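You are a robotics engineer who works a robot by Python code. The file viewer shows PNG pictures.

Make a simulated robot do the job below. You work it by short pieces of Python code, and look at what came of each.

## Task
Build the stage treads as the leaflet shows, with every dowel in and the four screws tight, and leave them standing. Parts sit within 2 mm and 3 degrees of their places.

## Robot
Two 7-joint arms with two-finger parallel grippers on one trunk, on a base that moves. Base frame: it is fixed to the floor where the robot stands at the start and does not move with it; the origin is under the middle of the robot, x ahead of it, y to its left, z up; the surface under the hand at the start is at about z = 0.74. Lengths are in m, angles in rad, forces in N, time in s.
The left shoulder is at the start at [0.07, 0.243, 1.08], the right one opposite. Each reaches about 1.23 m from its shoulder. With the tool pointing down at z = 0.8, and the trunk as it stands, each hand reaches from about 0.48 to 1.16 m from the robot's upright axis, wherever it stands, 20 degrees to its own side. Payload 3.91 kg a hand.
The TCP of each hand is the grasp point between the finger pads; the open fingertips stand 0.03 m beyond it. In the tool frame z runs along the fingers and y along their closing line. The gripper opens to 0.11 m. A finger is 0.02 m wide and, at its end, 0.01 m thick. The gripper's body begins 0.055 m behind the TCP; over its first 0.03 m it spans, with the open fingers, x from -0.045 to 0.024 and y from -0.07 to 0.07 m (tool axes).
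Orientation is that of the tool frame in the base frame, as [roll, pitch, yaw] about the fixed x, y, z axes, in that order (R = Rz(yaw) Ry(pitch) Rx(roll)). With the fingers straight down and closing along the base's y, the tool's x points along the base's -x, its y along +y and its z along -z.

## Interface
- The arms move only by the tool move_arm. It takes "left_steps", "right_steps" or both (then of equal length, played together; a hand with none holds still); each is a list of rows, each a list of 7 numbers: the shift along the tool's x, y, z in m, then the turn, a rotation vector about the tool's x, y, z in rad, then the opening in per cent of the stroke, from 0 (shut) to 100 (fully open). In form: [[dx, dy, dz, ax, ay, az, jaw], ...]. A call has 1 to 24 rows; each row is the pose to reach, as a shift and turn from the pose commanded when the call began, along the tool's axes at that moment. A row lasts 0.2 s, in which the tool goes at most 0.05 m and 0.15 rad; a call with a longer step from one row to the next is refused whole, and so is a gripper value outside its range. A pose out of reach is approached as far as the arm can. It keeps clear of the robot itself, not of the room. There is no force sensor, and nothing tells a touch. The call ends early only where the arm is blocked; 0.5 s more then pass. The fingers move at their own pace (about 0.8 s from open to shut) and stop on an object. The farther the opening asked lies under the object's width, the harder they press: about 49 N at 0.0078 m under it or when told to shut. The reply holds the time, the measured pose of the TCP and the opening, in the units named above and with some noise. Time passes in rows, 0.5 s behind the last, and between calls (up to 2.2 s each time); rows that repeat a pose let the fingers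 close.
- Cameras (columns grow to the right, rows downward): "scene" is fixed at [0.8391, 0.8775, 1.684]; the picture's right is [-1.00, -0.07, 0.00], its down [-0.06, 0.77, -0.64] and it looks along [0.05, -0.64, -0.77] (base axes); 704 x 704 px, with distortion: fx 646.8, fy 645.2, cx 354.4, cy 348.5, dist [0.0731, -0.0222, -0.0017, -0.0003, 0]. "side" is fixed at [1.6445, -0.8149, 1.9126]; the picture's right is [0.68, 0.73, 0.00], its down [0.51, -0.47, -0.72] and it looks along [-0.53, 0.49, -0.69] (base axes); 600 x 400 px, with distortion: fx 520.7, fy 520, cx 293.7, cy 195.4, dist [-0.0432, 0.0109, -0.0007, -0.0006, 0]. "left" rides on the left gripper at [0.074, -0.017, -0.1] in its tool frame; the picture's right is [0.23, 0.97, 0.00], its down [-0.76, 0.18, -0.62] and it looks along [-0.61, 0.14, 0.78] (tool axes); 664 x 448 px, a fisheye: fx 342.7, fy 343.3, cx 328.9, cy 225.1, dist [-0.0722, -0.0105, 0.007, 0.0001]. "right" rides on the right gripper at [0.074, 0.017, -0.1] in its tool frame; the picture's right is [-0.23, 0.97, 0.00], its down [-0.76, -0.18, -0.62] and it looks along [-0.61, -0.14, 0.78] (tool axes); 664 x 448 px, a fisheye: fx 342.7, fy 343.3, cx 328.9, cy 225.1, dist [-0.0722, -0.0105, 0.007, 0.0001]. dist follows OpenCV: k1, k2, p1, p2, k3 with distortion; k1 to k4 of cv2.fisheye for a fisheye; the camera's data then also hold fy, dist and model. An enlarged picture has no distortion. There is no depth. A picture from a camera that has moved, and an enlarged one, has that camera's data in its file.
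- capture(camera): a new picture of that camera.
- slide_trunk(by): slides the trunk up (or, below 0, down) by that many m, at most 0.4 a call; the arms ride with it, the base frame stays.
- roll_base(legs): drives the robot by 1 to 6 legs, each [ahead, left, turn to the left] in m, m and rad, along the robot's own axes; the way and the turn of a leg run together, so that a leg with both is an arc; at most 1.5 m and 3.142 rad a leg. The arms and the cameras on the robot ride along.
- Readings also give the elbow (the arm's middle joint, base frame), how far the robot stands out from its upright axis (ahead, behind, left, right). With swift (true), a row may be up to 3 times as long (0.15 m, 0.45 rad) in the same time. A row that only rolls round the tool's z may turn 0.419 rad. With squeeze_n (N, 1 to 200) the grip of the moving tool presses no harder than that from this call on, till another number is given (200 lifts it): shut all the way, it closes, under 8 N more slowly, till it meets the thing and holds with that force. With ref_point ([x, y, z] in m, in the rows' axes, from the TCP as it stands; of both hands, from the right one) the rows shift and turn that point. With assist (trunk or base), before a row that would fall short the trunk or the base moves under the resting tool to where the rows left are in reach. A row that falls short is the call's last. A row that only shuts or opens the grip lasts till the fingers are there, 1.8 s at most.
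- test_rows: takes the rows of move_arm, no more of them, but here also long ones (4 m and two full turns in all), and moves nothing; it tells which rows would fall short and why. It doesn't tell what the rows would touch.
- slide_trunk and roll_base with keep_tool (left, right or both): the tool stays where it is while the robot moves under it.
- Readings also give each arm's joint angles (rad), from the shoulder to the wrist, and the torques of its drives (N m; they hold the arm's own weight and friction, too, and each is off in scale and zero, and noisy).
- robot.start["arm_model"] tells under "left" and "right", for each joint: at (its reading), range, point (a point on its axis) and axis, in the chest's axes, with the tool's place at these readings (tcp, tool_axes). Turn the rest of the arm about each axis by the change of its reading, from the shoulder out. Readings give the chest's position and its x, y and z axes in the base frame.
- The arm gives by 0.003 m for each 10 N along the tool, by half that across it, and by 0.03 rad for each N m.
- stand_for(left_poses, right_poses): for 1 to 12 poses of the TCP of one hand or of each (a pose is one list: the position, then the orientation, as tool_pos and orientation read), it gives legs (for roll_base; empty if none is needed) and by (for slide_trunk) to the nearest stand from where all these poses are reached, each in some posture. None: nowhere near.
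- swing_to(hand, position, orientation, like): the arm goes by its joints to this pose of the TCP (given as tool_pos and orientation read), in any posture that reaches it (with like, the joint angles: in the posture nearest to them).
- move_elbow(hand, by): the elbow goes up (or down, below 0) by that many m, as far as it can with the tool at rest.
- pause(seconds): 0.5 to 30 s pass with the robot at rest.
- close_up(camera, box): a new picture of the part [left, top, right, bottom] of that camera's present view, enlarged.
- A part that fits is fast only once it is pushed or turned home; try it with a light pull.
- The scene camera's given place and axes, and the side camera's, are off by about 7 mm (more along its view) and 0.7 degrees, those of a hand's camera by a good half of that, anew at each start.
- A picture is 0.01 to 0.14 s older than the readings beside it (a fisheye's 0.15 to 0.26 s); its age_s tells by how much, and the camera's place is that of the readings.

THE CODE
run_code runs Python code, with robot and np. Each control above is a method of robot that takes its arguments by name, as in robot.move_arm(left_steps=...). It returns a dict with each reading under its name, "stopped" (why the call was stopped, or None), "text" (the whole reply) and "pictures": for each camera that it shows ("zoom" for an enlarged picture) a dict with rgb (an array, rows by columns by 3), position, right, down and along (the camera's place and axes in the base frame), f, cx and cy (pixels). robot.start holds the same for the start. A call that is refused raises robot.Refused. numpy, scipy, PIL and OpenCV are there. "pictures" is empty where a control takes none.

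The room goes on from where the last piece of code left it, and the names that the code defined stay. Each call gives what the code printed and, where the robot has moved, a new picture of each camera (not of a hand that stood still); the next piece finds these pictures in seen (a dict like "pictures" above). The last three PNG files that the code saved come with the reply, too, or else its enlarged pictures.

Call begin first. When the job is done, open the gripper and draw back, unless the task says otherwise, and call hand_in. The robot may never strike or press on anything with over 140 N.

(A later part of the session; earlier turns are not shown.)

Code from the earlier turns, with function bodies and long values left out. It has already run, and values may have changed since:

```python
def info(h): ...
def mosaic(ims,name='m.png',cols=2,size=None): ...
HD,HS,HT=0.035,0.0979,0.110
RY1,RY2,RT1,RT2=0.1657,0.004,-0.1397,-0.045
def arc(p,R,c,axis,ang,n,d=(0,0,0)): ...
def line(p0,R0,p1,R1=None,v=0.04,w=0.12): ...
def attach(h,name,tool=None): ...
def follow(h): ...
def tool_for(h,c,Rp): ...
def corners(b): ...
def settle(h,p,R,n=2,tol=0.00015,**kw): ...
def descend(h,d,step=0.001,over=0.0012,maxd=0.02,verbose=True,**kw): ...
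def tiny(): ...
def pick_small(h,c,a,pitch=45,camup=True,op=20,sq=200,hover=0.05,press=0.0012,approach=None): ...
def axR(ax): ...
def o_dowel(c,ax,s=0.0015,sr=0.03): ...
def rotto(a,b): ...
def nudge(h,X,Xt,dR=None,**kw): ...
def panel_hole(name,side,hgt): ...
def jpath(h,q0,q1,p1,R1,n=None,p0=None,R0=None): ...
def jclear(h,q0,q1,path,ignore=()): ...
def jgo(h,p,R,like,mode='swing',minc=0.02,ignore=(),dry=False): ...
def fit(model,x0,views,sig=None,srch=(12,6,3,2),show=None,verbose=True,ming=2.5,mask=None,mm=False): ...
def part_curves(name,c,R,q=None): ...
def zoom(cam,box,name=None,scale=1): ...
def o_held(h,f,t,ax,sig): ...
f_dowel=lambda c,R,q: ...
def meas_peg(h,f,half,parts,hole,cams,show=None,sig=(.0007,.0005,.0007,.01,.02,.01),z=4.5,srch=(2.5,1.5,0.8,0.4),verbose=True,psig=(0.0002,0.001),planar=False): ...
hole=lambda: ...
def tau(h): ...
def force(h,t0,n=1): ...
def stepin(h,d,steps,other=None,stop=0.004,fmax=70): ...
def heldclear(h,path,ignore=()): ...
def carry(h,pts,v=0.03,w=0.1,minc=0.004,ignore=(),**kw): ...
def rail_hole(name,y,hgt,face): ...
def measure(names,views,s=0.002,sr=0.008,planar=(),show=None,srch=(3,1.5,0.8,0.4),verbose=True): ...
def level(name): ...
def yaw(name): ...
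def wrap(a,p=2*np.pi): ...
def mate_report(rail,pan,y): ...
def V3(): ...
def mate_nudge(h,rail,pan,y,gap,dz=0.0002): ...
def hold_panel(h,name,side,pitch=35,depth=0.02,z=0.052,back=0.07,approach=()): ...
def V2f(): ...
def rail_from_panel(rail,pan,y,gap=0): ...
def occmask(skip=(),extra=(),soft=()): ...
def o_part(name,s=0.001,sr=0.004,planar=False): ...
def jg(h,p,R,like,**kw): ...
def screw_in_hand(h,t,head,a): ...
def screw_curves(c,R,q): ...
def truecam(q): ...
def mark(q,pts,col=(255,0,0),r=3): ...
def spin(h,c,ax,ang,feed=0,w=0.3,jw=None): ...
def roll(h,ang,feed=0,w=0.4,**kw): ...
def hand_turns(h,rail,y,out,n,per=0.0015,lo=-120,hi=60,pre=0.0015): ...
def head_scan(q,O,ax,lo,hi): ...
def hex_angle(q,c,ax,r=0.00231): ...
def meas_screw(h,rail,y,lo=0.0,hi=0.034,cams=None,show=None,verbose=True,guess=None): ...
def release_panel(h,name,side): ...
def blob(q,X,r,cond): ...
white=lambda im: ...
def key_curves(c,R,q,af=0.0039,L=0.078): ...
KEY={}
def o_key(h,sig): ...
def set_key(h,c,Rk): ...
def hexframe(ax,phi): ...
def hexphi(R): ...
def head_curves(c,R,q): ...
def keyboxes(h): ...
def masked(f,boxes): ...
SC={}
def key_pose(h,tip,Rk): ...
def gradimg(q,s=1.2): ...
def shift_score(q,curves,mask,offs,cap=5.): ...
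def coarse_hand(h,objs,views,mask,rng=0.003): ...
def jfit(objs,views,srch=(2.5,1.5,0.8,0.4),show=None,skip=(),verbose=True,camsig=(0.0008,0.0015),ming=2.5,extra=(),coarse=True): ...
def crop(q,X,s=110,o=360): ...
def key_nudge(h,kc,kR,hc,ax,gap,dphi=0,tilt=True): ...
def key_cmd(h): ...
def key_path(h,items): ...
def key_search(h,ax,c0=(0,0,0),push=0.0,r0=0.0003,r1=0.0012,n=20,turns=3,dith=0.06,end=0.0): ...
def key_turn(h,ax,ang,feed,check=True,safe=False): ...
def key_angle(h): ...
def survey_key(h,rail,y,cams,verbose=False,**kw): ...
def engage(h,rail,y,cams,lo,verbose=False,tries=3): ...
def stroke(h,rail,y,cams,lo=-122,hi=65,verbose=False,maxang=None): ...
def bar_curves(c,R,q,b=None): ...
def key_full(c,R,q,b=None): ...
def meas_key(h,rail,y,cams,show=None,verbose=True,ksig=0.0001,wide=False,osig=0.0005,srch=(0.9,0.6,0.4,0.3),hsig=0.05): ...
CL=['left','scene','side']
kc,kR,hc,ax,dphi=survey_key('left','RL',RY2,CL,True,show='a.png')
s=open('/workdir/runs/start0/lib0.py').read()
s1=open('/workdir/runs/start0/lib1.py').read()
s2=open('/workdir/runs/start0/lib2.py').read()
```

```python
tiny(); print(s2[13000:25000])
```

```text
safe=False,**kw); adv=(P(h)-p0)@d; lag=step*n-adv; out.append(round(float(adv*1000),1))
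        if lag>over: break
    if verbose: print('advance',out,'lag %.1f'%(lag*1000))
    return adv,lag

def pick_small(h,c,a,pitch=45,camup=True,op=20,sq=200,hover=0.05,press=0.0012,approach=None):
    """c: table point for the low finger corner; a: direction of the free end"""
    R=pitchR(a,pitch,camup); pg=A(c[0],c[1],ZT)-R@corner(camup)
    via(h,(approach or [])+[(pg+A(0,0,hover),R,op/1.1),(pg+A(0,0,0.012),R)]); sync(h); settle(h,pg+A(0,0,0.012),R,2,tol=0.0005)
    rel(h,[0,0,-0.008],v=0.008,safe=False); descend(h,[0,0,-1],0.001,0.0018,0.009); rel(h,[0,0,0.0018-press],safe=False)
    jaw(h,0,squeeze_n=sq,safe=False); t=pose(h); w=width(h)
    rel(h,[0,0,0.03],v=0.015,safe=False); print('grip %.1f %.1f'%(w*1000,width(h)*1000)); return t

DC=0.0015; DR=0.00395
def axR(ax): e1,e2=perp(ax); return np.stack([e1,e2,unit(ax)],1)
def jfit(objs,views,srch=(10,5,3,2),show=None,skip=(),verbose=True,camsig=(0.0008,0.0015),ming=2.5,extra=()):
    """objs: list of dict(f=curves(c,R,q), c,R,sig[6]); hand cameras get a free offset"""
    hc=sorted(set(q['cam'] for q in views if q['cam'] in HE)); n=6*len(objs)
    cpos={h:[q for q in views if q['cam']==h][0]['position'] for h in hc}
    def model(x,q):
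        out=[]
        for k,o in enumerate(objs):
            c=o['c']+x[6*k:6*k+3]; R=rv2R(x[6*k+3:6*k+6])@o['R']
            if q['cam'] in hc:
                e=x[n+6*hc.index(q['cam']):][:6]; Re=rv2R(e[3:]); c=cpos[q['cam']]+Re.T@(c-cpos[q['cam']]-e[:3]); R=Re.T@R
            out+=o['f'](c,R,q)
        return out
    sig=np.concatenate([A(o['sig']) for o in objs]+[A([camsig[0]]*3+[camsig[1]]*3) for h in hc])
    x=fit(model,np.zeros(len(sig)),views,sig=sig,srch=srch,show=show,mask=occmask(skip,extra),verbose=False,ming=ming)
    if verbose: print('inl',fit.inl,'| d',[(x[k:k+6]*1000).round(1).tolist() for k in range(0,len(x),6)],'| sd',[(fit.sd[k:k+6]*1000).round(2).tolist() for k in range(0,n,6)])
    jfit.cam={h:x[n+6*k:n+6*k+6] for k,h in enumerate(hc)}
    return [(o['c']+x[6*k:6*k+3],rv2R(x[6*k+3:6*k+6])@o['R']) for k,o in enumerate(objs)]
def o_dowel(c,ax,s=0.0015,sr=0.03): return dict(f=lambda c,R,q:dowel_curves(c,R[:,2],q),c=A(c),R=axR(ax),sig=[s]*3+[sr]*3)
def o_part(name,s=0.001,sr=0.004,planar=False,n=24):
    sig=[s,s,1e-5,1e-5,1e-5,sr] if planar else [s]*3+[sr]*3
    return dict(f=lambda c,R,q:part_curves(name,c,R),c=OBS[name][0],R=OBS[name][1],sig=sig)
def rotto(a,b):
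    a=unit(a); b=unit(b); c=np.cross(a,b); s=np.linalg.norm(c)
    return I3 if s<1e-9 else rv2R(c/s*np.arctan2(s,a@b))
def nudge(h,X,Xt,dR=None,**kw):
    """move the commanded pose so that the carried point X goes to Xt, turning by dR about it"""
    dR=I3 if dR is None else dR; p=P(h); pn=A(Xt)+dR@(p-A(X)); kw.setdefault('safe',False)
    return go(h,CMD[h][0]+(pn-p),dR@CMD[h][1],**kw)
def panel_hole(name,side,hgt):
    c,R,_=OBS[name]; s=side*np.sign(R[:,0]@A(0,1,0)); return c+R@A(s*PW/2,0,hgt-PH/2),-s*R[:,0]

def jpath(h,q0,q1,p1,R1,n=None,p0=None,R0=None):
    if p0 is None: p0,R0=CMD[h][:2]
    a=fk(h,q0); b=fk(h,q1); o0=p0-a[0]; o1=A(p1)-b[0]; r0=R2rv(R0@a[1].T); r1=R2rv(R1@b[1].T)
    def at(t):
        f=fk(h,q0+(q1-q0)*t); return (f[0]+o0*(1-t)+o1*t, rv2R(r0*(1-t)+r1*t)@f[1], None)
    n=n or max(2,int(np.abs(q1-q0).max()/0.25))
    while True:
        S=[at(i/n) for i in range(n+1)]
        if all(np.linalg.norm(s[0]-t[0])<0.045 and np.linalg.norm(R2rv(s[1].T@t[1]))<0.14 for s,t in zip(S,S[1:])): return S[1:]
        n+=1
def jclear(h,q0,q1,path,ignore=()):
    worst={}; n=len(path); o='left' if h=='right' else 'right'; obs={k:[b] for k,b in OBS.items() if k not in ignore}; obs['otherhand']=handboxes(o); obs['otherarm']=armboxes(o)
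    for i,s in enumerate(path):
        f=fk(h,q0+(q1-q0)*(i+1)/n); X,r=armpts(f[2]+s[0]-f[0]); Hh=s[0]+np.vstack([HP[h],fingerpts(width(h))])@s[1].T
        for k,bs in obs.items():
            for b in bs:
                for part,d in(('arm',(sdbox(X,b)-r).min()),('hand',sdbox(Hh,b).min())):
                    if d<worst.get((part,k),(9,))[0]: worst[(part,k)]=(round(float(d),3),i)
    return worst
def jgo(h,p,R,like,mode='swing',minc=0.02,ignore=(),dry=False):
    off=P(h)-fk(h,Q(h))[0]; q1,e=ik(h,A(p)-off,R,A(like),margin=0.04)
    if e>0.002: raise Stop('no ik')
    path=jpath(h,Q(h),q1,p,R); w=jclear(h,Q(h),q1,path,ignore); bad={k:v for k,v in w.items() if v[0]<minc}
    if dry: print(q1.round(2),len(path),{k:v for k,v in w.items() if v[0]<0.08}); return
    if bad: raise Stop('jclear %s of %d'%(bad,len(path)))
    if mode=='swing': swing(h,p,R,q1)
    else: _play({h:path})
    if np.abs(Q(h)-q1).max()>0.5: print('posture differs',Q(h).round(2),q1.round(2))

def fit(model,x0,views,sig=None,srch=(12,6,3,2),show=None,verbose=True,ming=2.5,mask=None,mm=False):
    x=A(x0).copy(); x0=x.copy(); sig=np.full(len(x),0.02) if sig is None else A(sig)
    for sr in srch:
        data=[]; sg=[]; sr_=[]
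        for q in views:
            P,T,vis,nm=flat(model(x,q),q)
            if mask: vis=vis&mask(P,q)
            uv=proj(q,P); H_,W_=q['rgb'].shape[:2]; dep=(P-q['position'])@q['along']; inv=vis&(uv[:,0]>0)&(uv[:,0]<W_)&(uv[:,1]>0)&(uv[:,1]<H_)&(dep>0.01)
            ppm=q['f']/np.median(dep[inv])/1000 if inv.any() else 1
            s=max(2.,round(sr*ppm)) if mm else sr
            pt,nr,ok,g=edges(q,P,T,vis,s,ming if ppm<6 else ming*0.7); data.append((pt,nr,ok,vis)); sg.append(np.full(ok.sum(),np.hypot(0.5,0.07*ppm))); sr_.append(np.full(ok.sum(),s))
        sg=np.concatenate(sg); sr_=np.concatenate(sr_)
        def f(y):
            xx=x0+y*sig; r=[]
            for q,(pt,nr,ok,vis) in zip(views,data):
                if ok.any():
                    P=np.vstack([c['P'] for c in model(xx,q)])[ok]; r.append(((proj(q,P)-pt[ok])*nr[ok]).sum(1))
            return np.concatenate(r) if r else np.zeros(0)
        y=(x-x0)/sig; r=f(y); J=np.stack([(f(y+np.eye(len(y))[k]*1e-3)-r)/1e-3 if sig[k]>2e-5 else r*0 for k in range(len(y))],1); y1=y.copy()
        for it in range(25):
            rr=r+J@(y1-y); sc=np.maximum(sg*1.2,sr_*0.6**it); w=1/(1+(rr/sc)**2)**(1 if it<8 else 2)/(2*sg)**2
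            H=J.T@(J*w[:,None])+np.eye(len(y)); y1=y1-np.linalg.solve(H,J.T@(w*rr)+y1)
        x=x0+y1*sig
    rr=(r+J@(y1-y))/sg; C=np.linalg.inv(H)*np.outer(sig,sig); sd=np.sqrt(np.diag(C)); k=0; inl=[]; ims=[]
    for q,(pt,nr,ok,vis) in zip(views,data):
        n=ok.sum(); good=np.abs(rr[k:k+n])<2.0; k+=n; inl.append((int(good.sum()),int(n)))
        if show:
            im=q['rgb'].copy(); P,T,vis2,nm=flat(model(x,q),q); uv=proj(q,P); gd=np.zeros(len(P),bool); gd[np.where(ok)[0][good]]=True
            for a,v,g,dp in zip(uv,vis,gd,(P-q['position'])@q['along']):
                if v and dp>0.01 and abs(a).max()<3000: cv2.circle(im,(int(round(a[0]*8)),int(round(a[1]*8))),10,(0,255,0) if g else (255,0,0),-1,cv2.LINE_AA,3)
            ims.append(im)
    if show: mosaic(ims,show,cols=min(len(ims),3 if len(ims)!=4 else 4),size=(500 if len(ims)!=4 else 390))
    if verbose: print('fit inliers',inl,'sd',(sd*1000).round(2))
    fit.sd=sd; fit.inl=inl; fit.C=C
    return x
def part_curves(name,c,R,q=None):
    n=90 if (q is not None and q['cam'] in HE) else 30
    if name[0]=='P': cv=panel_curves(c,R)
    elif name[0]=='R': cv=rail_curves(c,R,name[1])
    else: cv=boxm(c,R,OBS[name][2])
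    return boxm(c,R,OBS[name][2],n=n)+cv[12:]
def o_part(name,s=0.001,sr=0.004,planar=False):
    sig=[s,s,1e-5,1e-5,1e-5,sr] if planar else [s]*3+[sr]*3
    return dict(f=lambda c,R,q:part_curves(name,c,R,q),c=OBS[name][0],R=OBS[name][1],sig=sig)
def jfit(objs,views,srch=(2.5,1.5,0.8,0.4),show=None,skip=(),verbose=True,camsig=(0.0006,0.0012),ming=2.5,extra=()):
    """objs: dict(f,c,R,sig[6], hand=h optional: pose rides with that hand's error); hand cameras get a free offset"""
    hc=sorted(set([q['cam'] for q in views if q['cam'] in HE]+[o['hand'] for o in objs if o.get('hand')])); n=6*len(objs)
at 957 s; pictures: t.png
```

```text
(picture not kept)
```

```python
tiny(); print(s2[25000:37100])
```

```text
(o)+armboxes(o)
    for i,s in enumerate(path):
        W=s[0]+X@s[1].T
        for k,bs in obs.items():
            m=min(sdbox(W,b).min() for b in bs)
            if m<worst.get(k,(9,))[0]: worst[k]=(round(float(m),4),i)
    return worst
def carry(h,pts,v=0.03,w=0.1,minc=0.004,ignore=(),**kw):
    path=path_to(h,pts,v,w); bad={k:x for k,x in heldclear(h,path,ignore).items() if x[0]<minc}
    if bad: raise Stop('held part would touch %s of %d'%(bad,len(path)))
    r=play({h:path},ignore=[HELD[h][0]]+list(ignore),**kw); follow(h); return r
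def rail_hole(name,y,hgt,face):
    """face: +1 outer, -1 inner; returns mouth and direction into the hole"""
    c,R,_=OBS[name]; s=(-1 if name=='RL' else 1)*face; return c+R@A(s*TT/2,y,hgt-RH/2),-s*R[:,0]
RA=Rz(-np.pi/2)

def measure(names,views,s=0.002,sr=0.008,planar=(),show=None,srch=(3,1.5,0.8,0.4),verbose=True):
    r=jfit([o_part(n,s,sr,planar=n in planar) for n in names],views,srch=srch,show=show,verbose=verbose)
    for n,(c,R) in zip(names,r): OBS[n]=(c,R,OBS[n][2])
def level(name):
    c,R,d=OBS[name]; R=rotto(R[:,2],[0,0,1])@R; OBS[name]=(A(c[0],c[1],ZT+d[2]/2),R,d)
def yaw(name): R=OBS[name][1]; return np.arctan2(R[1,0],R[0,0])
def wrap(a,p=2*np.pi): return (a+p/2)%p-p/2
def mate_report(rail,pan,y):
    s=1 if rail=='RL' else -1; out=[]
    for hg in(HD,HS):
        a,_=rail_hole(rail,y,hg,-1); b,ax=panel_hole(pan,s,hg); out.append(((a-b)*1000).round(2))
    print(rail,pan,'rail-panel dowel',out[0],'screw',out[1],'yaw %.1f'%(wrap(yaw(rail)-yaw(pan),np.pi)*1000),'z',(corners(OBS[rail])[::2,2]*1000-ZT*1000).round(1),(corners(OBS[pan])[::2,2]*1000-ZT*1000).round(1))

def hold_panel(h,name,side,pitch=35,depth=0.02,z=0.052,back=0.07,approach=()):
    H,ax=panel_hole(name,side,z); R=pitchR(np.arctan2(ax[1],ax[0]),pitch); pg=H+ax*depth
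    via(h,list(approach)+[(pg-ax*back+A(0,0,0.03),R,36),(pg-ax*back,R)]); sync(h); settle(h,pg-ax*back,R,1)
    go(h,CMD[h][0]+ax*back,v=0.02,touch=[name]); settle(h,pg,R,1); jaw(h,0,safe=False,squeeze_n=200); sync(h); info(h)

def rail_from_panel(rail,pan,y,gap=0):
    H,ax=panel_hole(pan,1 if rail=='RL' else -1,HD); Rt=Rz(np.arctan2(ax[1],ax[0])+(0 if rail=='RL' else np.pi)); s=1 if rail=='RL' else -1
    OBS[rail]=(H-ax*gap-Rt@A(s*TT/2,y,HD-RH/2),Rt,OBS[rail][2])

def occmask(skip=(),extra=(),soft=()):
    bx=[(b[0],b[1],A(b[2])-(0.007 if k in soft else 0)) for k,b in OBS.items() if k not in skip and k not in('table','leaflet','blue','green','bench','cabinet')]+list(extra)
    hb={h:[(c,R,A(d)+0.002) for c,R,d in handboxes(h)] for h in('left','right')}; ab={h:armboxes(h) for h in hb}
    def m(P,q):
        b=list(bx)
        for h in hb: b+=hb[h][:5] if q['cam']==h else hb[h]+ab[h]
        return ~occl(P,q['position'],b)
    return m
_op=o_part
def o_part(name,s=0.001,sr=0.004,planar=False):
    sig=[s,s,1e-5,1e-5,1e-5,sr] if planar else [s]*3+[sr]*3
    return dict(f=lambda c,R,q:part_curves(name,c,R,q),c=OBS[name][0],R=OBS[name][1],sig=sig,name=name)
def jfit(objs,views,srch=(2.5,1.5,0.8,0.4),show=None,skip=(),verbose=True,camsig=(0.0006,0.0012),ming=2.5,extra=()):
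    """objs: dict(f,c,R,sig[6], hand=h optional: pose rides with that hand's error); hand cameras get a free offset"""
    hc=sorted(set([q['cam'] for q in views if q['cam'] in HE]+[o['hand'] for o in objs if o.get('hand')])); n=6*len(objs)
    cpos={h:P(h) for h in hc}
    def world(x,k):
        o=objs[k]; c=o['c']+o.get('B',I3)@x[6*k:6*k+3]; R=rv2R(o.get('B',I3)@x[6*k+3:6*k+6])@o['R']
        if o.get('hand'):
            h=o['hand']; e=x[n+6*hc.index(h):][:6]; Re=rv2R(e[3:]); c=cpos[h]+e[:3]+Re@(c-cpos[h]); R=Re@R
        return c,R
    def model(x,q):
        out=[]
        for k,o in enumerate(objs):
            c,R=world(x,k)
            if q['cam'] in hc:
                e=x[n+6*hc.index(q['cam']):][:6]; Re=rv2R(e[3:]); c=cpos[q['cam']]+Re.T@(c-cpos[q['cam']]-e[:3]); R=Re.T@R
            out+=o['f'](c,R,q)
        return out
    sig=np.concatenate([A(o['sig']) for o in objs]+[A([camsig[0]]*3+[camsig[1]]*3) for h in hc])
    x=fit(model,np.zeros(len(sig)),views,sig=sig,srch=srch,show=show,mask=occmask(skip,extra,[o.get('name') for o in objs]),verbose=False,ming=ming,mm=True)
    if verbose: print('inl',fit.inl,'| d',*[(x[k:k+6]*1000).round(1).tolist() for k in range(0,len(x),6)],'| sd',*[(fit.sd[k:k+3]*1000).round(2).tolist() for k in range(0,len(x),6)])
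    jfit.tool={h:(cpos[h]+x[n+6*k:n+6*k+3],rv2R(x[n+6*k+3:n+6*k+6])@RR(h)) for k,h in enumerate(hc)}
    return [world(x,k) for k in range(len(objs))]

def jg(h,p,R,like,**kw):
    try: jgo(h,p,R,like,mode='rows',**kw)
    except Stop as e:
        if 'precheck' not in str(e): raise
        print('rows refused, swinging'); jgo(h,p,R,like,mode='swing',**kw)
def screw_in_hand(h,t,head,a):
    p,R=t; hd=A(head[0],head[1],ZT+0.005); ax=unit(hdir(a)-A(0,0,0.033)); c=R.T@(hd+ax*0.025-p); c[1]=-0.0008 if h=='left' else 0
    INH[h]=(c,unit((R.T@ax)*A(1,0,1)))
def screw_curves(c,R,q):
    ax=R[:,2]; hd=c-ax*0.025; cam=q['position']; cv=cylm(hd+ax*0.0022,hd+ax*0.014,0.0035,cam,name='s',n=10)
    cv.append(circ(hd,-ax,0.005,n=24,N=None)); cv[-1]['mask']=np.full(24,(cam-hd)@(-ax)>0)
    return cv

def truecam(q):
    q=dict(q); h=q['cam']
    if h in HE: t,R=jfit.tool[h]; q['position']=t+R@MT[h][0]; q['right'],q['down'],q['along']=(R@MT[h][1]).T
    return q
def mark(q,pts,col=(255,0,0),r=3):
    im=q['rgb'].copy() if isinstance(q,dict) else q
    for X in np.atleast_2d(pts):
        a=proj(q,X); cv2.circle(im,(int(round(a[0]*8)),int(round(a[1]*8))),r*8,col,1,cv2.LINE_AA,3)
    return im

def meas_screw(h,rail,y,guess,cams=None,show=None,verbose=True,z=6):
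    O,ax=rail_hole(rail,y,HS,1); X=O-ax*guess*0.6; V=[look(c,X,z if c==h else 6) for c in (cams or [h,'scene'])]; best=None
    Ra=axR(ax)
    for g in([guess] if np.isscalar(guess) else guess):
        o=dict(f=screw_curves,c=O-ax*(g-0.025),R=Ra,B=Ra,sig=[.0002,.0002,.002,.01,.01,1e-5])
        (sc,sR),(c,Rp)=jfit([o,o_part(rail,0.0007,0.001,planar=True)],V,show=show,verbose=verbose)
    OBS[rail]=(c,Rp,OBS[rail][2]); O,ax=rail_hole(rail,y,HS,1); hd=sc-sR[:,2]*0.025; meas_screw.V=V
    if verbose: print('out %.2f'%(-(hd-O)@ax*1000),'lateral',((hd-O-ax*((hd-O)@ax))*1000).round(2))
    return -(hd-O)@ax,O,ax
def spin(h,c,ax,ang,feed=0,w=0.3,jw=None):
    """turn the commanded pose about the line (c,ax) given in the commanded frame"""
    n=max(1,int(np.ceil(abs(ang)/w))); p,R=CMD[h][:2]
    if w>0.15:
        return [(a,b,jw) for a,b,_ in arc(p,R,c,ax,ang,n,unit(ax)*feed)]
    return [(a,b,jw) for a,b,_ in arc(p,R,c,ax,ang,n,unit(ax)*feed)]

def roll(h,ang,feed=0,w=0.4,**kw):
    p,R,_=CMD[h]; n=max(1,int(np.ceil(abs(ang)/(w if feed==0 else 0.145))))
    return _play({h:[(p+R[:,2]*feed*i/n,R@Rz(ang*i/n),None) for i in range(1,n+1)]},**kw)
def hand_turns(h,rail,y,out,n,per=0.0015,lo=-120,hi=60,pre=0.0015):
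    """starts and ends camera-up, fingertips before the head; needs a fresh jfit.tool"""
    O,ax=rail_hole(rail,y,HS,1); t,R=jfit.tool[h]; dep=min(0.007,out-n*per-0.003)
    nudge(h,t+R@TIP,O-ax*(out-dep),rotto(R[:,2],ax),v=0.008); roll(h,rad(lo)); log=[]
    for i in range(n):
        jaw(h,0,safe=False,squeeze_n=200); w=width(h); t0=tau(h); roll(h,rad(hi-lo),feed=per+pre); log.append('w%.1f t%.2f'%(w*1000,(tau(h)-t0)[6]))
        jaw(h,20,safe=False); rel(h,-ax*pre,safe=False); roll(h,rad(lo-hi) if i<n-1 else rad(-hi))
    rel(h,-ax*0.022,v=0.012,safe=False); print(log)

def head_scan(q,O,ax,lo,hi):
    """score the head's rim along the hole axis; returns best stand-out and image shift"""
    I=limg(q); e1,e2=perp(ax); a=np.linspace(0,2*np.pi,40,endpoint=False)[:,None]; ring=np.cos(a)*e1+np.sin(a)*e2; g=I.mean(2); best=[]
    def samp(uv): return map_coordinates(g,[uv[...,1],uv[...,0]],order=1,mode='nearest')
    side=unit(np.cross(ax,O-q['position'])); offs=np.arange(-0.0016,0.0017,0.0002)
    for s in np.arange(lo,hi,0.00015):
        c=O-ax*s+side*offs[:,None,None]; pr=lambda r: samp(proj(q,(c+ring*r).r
at 957 s; pictures: t.png
```

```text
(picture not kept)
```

```python
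tiny(); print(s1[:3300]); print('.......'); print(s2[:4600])
```

```text
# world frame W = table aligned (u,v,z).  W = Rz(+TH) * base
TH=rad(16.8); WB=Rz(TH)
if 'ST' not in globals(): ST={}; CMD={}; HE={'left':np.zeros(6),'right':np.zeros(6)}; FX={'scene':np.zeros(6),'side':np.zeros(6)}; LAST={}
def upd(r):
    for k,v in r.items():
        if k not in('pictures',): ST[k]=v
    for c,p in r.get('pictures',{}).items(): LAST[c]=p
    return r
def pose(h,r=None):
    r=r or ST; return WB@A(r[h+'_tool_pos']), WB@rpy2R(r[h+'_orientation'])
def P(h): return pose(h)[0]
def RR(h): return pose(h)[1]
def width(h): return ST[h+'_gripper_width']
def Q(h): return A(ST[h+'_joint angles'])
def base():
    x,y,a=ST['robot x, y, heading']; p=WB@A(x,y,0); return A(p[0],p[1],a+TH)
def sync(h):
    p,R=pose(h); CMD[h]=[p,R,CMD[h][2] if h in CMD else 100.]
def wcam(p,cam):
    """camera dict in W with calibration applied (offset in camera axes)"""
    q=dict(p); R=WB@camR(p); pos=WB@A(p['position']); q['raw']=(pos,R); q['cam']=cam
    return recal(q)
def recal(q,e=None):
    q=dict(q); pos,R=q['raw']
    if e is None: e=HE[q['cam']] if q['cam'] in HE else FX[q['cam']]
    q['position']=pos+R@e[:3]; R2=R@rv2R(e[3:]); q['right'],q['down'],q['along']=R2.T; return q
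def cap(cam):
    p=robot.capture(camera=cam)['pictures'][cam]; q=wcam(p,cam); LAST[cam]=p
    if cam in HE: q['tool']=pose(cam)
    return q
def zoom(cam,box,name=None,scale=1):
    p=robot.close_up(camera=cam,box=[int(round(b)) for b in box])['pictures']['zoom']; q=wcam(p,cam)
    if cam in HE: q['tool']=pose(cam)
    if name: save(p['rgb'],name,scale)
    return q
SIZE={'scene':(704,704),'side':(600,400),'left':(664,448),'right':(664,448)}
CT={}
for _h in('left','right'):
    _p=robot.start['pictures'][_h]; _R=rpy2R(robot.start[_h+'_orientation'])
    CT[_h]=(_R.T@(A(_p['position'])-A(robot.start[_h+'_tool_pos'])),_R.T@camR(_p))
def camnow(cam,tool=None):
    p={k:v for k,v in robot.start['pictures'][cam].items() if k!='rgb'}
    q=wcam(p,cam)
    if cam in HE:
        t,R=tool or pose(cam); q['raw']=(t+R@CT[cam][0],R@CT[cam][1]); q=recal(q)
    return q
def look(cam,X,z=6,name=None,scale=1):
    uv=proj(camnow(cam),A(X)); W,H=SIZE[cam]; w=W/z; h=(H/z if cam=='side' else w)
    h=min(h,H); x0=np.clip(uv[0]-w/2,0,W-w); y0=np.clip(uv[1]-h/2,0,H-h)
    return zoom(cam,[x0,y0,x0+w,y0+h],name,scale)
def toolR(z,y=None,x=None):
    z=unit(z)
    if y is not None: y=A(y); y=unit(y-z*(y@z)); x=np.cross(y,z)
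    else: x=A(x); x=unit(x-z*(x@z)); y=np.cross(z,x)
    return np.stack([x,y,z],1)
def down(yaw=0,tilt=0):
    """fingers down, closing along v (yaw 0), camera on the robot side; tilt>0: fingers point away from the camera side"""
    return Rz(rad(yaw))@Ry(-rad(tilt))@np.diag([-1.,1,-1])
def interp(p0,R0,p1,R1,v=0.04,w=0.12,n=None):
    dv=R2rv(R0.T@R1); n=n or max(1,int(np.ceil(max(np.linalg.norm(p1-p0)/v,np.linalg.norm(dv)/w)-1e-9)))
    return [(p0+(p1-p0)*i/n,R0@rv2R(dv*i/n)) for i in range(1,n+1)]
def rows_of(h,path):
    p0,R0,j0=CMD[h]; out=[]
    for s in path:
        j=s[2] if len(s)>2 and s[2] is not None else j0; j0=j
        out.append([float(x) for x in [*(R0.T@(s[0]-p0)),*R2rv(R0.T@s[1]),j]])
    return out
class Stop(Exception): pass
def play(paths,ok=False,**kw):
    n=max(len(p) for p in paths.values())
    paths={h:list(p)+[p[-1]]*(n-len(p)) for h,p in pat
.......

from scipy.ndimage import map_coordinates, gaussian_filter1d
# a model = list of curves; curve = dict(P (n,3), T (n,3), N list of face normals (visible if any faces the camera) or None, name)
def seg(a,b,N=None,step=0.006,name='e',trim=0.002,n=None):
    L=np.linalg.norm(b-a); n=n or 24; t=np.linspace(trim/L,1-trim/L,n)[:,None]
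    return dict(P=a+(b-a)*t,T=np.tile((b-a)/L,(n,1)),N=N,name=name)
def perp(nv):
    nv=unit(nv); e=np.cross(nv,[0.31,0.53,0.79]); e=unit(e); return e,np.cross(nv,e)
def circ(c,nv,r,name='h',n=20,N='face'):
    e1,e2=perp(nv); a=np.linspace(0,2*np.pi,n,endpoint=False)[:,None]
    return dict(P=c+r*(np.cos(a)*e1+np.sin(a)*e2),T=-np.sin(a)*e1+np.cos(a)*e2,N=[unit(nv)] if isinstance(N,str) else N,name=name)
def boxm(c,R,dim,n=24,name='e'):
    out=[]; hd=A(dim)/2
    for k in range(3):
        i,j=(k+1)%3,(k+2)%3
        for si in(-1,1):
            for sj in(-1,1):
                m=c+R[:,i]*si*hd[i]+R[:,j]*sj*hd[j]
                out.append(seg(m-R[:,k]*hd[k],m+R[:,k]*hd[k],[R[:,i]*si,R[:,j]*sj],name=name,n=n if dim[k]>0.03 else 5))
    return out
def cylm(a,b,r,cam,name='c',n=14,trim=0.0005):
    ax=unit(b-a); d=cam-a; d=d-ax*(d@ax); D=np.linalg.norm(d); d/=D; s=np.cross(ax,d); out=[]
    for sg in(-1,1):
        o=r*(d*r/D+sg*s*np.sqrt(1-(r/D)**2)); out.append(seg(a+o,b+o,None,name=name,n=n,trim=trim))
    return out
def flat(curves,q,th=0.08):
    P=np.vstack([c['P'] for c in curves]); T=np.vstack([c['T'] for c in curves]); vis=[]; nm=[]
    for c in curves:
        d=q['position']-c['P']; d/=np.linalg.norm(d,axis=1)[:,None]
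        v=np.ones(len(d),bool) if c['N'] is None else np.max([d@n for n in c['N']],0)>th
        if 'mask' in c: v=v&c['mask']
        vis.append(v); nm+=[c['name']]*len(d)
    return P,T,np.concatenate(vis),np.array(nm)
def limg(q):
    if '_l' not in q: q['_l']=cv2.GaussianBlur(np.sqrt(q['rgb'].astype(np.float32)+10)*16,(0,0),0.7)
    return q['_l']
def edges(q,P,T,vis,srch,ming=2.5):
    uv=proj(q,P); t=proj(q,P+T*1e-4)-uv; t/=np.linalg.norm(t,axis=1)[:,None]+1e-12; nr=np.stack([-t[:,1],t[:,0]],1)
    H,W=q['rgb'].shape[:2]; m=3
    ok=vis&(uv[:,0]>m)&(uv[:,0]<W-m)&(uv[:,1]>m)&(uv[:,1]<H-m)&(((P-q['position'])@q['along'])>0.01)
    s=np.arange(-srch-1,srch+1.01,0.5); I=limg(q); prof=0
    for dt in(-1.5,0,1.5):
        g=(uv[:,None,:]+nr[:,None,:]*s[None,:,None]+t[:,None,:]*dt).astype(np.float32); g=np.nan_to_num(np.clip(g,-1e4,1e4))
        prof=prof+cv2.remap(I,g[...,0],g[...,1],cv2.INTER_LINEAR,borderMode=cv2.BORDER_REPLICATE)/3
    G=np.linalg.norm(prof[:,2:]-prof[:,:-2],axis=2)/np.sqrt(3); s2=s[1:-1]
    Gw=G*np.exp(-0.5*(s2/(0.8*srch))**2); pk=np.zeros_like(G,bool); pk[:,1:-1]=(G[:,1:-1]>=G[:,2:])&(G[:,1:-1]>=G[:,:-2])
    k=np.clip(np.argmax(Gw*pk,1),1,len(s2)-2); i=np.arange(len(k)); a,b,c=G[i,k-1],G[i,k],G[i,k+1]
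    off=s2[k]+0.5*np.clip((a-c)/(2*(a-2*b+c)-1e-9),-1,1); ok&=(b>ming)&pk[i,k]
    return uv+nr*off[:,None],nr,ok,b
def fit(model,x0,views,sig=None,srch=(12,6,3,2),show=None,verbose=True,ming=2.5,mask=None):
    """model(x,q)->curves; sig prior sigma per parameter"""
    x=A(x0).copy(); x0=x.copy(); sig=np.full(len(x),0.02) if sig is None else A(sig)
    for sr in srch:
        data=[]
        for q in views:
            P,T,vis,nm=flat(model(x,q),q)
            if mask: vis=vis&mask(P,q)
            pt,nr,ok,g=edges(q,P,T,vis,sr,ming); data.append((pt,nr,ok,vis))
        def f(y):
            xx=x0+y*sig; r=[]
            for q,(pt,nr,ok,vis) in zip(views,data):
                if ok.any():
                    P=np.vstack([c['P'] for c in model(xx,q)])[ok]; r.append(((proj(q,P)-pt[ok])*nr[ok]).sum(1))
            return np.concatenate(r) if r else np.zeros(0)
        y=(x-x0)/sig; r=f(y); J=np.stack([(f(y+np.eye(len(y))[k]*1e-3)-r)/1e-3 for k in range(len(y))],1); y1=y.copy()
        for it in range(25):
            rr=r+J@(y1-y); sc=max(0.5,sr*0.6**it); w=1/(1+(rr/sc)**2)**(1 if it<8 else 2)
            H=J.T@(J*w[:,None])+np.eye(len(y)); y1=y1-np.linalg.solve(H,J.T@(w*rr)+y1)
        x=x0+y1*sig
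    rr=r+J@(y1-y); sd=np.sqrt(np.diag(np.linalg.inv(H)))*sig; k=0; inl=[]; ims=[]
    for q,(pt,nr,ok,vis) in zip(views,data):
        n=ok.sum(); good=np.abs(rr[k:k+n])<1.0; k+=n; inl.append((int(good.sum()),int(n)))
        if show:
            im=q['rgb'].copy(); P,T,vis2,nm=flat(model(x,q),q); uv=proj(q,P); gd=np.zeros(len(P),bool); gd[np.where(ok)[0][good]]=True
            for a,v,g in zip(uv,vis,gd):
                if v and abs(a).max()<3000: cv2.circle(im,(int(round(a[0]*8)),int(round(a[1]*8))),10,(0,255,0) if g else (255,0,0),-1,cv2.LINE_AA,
at 957 s; pictures: t.png
```

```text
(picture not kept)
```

```python
tiny(); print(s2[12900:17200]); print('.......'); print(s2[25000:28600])
```

```text
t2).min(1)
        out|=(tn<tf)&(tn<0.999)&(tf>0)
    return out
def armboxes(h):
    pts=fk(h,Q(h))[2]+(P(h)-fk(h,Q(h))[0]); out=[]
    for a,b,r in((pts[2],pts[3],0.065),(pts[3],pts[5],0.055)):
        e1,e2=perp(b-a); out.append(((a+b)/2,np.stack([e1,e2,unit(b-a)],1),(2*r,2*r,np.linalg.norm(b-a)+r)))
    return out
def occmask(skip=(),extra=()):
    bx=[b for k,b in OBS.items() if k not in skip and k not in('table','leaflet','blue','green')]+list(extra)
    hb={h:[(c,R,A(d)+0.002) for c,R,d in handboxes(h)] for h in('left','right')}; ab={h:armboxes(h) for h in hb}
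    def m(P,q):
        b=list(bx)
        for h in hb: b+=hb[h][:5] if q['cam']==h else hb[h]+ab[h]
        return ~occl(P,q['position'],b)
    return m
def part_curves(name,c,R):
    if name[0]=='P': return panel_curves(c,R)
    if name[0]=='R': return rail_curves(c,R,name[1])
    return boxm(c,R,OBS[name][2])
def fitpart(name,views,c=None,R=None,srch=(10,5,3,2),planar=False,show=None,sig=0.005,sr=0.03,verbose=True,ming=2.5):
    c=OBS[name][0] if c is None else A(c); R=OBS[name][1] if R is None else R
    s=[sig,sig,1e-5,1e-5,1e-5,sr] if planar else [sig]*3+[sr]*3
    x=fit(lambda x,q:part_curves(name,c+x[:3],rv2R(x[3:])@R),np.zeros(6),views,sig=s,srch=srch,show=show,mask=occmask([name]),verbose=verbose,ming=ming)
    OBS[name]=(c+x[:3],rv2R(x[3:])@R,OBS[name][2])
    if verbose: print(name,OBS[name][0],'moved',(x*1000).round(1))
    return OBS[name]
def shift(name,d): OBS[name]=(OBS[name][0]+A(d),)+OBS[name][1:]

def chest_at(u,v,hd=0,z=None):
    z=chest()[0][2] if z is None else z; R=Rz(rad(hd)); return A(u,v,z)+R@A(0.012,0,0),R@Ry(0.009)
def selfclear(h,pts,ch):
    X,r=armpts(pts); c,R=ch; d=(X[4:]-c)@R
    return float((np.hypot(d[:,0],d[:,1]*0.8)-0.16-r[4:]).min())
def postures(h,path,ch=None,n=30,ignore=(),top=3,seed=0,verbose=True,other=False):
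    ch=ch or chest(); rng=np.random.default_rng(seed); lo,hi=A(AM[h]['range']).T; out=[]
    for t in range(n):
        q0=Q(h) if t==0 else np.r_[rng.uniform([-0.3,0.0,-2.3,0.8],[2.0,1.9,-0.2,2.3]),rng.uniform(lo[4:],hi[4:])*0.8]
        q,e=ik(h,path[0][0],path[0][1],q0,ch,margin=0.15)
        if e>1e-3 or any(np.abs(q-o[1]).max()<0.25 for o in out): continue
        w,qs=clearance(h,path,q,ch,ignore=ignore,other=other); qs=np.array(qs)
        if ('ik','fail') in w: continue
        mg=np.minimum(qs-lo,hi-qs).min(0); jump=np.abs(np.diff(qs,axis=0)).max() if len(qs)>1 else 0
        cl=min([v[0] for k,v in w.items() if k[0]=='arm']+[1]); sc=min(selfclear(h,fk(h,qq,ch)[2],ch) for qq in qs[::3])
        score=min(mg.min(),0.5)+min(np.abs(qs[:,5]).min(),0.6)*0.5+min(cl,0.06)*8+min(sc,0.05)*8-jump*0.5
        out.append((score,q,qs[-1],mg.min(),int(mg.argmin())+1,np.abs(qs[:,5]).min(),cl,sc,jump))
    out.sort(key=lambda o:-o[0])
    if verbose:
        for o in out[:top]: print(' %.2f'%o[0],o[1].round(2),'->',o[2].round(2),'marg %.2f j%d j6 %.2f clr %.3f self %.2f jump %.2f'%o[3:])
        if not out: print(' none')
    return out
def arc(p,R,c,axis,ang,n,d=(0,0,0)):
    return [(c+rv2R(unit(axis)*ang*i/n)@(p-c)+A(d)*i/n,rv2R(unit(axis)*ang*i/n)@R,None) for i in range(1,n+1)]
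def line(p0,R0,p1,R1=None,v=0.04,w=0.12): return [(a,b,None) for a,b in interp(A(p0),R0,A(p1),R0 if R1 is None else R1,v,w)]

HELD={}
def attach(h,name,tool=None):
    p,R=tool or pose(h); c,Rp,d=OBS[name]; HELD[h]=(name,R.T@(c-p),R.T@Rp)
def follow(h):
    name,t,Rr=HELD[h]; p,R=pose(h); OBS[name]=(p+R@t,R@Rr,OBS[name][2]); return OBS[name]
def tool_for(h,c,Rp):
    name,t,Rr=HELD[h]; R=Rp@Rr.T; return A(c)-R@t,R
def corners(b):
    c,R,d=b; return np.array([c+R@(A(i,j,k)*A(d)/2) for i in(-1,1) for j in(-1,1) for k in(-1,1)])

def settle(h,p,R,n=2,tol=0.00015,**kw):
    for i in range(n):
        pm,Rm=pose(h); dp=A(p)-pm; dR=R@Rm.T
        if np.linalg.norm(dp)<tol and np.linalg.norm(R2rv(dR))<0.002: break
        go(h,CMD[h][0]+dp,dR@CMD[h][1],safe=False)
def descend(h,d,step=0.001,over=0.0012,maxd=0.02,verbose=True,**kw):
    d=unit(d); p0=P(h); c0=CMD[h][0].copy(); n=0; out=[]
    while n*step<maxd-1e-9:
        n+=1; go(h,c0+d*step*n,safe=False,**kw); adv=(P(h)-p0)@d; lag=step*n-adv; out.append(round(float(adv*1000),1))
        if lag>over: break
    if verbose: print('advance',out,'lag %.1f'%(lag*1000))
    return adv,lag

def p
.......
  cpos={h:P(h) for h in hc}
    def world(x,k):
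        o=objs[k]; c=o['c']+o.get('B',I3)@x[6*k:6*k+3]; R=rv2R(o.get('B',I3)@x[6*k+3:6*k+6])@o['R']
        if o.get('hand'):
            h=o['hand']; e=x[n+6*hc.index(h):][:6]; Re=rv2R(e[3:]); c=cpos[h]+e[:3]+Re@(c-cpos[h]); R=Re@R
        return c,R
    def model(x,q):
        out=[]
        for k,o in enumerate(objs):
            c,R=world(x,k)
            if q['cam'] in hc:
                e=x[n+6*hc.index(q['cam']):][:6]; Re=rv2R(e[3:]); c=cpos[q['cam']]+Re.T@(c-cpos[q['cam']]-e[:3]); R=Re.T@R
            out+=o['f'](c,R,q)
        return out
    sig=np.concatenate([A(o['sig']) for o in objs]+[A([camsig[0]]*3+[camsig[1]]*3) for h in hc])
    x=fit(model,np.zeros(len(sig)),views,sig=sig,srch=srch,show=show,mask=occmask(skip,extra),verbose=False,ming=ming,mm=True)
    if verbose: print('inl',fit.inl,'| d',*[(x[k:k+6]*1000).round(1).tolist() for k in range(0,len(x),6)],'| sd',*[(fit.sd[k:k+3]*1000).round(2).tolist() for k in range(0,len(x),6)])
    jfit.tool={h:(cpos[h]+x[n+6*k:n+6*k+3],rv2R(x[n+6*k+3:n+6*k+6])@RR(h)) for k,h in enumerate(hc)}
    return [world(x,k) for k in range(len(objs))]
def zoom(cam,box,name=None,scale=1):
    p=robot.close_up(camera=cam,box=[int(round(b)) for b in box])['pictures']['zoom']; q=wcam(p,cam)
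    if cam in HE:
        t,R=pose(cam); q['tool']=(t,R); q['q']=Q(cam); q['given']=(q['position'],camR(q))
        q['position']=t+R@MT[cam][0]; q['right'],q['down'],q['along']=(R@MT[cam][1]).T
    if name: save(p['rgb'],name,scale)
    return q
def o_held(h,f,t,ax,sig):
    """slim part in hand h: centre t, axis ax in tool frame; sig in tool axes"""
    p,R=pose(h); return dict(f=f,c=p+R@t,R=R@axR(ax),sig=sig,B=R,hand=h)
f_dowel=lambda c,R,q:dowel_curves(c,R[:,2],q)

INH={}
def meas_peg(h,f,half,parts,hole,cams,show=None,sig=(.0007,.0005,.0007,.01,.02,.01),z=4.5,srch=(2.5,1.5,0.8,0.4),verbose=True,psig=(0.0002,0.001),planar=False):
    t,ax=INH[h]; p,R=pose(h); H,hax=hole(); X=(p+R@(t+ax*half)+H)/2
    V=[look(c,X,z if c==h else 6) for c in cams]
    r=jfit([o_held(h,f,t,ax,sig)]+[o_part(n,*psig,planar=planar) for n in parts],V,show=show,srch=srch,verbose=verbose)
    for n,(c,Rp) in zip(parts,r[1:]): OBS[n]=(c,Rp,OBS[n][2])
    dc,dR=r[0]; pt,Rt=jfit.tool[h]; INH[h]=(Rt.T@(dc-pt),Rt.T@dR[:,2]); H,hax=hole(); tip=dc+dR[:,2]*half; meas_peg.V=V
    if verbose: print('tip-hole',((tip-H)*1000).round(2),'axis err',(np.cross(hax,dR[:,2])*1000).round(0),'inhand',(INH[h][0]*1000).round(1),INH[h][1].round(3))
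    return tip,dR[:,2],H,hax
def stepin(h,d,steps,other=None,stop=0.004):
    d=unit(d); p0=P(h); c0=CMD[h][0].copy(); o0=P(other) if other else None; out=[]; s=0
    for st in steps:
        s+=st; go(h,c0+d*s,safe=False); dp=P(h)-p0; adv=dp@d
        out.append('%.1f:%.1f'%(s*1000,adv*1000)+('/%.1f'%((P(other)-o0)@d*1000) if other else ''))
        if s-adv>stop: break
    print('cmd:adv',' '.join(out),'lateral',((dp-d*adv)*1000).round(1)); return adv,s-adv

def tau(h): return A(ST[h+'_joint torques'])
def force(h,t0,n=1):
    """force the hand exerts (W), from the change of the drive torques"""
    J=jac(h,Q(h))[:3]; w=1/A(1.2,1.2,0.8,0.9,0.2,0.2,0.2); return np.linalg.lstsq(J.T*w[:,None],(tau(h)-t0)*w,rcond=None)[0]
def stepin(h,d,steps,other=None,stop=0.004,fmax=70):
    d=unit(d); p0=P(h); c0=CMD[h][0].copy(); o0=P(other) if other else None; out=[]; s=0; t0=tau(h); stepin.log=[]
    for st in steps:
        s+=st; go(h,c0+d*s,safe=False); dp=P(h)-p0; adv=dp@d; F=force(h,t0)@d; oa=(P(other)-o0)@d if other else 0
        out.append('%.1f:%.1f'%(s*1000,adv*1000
at 957 s; pictures: t.png
```

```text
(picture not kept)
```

```python
tiny(); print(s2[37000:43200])
```

```text
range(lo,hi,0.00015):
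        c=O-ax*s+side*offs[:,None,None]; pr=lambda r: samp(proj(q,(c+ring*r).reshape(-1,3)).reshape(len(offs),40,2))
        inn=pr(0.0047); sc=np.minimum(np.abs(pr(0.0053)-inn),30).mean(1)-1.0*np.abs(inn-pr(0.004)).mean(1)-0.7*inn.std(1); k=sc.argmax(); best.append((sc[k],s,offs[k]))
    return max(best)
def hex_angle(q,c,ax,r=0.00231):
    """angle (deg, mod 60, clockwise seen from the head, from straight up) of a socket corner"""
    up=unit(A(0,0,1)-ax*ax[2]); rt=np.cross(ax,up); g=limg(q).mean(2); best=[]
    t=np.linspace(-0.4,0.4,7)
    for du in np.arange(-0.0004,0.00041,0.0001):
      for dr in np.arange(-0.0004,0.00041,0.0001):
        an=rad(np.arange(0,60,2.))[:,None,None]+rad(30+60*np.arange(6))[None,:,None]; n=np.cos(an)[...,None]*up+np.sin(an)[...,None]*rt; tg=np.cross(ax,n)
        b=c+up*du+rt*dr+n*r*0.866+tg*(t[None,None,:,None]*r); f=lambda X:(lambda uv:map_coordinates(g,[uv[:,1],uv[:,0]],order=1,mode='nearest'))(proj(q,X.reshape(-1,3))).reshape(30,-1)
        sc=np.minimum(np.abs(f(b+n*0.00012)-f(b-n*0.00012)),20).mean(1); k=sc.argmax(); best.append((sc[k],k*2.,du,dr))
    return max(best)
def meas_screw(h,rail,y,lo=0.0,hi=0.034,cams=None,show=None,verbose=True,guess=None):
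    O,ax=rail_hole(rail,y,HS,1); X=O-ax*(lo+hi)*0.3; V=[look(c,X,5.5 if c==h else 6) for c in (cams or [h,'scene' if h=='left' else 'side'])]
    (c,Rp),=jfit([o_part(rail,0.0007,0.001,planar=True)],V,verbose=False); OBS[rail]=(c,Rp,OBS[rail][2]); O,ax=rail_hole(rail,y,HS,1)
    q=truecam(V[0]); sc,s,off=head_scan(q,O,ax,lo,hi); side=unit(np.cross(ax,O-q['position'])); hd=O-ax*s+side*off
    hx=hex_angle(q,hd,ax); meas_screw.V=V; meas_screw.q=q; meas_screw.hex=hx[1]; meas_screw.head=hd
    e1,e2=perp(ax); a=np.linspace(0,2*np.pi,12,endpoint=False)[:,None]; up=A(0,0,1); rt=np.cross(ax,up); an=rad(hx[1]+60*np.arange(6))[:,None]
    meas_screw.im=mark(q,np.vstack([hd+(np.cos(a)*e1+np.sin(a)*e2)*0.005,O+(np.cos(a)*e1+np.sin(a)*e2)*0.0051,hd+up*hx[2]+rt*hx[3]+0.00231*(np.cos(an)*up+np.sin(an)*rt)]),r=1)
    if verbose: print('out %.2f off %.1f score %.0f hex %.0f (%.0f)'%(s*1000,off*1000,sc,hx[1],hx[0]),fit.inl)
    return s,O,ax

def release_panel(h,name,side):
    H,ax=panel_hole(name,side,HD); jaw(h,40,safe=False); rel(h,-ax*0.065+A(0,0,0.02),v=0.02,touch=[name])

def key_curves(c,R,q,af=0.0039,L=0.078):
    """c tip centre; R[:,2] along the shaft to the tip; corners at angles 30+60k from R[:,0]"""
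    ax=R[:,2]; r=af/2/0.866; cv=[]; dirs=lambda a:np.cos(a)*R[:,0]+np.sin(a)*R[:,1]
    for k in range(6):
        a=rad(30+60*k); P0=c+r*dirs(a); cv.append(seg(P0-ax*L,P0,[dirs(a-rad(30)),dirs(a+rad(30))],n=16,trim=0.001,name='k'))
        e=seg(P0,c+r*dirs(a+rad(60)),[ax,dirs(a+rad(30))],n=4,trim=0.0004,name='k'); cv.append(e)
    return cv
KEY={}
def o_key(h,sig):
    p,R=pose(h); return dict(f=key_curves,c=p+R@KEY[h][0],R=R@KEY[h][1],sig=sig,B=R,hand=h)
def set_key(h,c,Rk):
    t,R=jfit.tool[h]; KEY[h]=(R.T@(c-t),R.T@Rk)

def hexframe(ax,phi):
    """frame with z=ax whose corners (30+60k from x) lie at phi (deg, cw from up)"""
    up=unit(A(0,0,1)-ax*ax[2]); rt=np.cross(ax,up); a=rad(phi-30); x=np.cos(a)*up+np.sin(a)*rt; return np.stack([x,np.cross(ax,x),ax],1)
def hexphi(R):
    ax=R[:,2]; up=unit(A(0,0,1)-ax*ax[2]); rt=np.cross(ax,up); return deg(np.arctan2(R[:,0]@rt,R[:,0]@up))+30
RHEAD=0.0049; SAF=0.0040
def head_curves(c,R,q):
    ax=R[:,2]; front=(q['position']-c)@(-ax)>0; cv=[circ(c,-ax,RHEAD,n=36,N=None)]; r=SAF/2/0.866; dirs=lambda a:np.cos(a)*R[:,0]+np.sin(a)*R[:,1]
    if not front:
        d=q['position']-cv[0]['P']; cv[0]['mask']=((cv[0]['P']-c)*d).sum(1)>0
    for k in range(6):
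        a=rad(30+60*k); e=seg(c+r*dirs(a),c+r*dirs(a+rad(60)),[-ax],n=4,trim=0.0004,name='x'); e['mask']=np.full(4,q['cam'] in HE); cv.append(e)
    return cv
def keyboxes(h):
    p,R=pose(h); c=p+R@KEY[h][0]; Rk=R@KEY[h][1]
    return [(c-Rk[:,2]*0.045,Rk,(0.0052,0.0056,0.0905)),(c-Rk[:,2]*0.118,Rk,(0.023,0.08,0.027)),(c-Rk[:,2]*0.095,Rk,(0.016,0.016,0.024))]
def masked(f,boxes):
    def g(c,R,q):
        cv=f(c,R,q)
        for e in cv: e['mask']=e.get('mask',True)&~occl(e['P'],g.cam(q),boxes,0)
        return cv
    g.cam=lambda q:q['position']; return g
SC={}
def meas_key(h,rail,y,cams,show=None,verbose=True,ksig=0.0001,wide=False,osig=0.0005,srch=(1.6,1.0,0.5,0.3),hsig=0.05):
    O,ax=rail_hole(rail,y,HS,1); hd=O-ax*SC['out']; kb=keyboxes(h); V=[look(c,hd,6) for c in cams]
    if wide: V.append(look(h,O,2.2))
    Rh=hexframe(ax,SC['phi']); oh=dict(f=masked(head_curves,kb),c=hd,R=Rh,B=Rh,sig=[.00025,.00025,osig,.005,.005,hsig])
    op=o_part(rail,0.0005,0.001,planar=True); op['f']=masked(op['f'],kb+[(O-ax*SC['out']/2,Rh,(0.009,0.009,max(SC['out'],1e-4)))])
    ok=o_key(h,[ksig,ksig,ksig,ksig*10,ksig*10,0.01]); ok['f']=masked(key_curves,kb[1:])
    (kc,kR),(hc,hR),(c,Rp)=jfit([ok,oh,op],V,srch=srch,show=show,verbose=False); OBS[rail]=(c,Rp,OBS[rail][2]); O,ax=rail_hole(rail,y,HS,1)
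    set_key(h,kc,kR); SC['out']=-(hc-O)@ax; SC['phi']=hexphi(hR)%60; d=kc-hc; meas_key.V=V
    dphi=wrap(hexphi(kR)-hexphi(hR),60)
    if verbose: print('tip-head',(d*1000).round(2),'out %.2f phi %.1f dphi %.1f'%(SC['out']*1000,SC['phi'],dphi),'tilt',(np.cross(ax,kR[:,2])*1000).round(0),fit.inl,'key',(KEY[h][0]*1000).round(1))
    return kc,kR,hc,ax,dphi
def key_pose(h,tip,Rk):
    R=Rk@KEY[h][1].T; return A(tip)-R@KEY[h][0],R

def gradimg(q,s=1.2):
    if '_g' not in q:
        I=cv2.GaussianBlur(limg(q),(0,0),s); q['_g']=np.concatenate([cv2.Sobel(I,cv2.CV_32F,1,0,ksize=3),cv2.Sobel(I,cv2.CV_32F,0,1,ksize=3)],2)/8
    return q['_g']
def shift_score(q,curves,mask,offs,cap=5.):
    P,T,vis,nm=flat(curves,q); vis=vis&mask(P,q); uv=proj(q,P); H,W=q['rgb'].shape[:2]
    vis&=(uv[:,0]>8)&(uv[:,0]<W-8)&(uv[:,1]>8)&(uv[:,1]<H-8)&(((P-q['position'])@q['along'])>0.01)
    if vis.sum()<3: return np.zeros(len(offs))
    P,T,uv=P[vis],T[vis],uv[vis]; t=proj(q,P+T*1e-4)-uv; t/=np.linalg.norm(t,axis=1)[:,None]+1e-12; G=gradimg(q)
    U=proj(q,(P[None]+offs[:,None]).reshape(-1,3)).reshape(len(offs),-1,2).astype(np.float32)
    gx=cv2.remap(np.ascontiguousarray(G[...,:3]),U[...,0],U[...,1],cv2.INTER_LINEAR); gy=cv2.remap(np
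at 957 s; pictures: t.png
```

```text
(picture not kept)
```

```python
tiny()
print(SC); 
for i in range(2): stroke('left','RL',RY2,CL)
kc,kR,hc,ax,dphi=survey_key('left','RL',RY2,CL,True)
mosaic([crop(q,hc,200,500) for q in meas_key.V],'m.png',3)
```

```text
{'out': np.float64(0.004502500945246146), 'phi': np.float64(32.0)}
  engage 0 [-1.06 -1.12  0.8 ] [(79, 102), (149, 184), (78, 94)]
  engage 1 [-0.06 -0.67  0.13] [(115, 125), (63, 104), (49, 76)]
  engage 2 [-0.66 -1.08  0.84] [(79, 97), (160, 189), (69, 96)]
Traceback (most recent call last):
  File "code97", line 3, in <module>
    for i in range(2): stroke('left','RL',RY2,CL)
                       ~~~~~~^^^^^^^^^^^^^^^^^^^^
Stop: not engaged
at 978 s; pictures: scene, side, t.png
```

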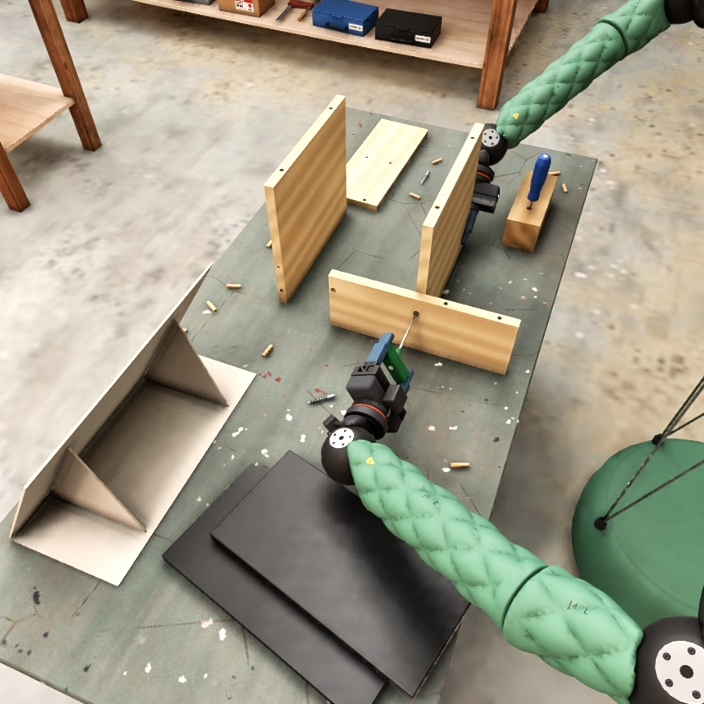

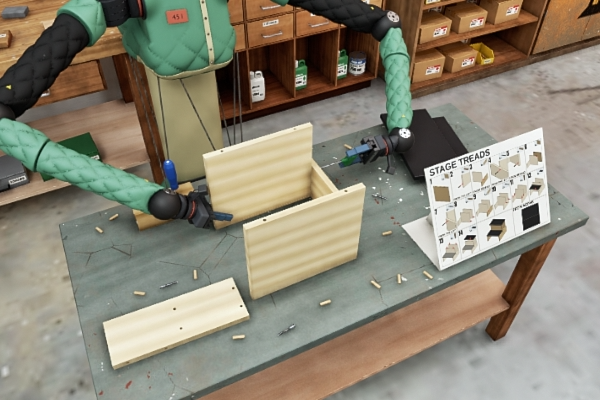

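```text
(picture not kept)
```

```python
tiny()
print(SC); ims=[crop(q,rail_hole('RL',RY2,HS,1)[0],160,500) for q in meas_key.V]
kc,kR,hc,ax,dphi=survey_key('left','RL',RY2,CL,True)
ims+=[crop(q,hc,160,500) for q in meas_key.V]
mosaic(ims,'m.png',3); info('left'); print(KEY['left'][0],key_angle('left'))
```

```text
{'out': np.float64(0.004065118535143023), 'phi': np.float64(30.0)}
  tip-head [ 0.41  2.75 -0.23] out 3.94 phi 38(8) dphi -7 [(103, 117), (168, 199), (80, 99)]
left p [0.7431 0.4276 0.8401] z [-0.006 -1.    -0.021] x [ 0.884  0.005 -0.468] w 75.5 err [-1.1  0.4 -0.6] [ 0. -4.  5.] q [ 0.74  1.07 -1.15  1.6  -0.25  1.08  0.14] elb [0.31 0.82 1.01]
[0.002  0.0018 0.1235] -119.15572406576263
at 978 s; pictures: t.png, m.png
```

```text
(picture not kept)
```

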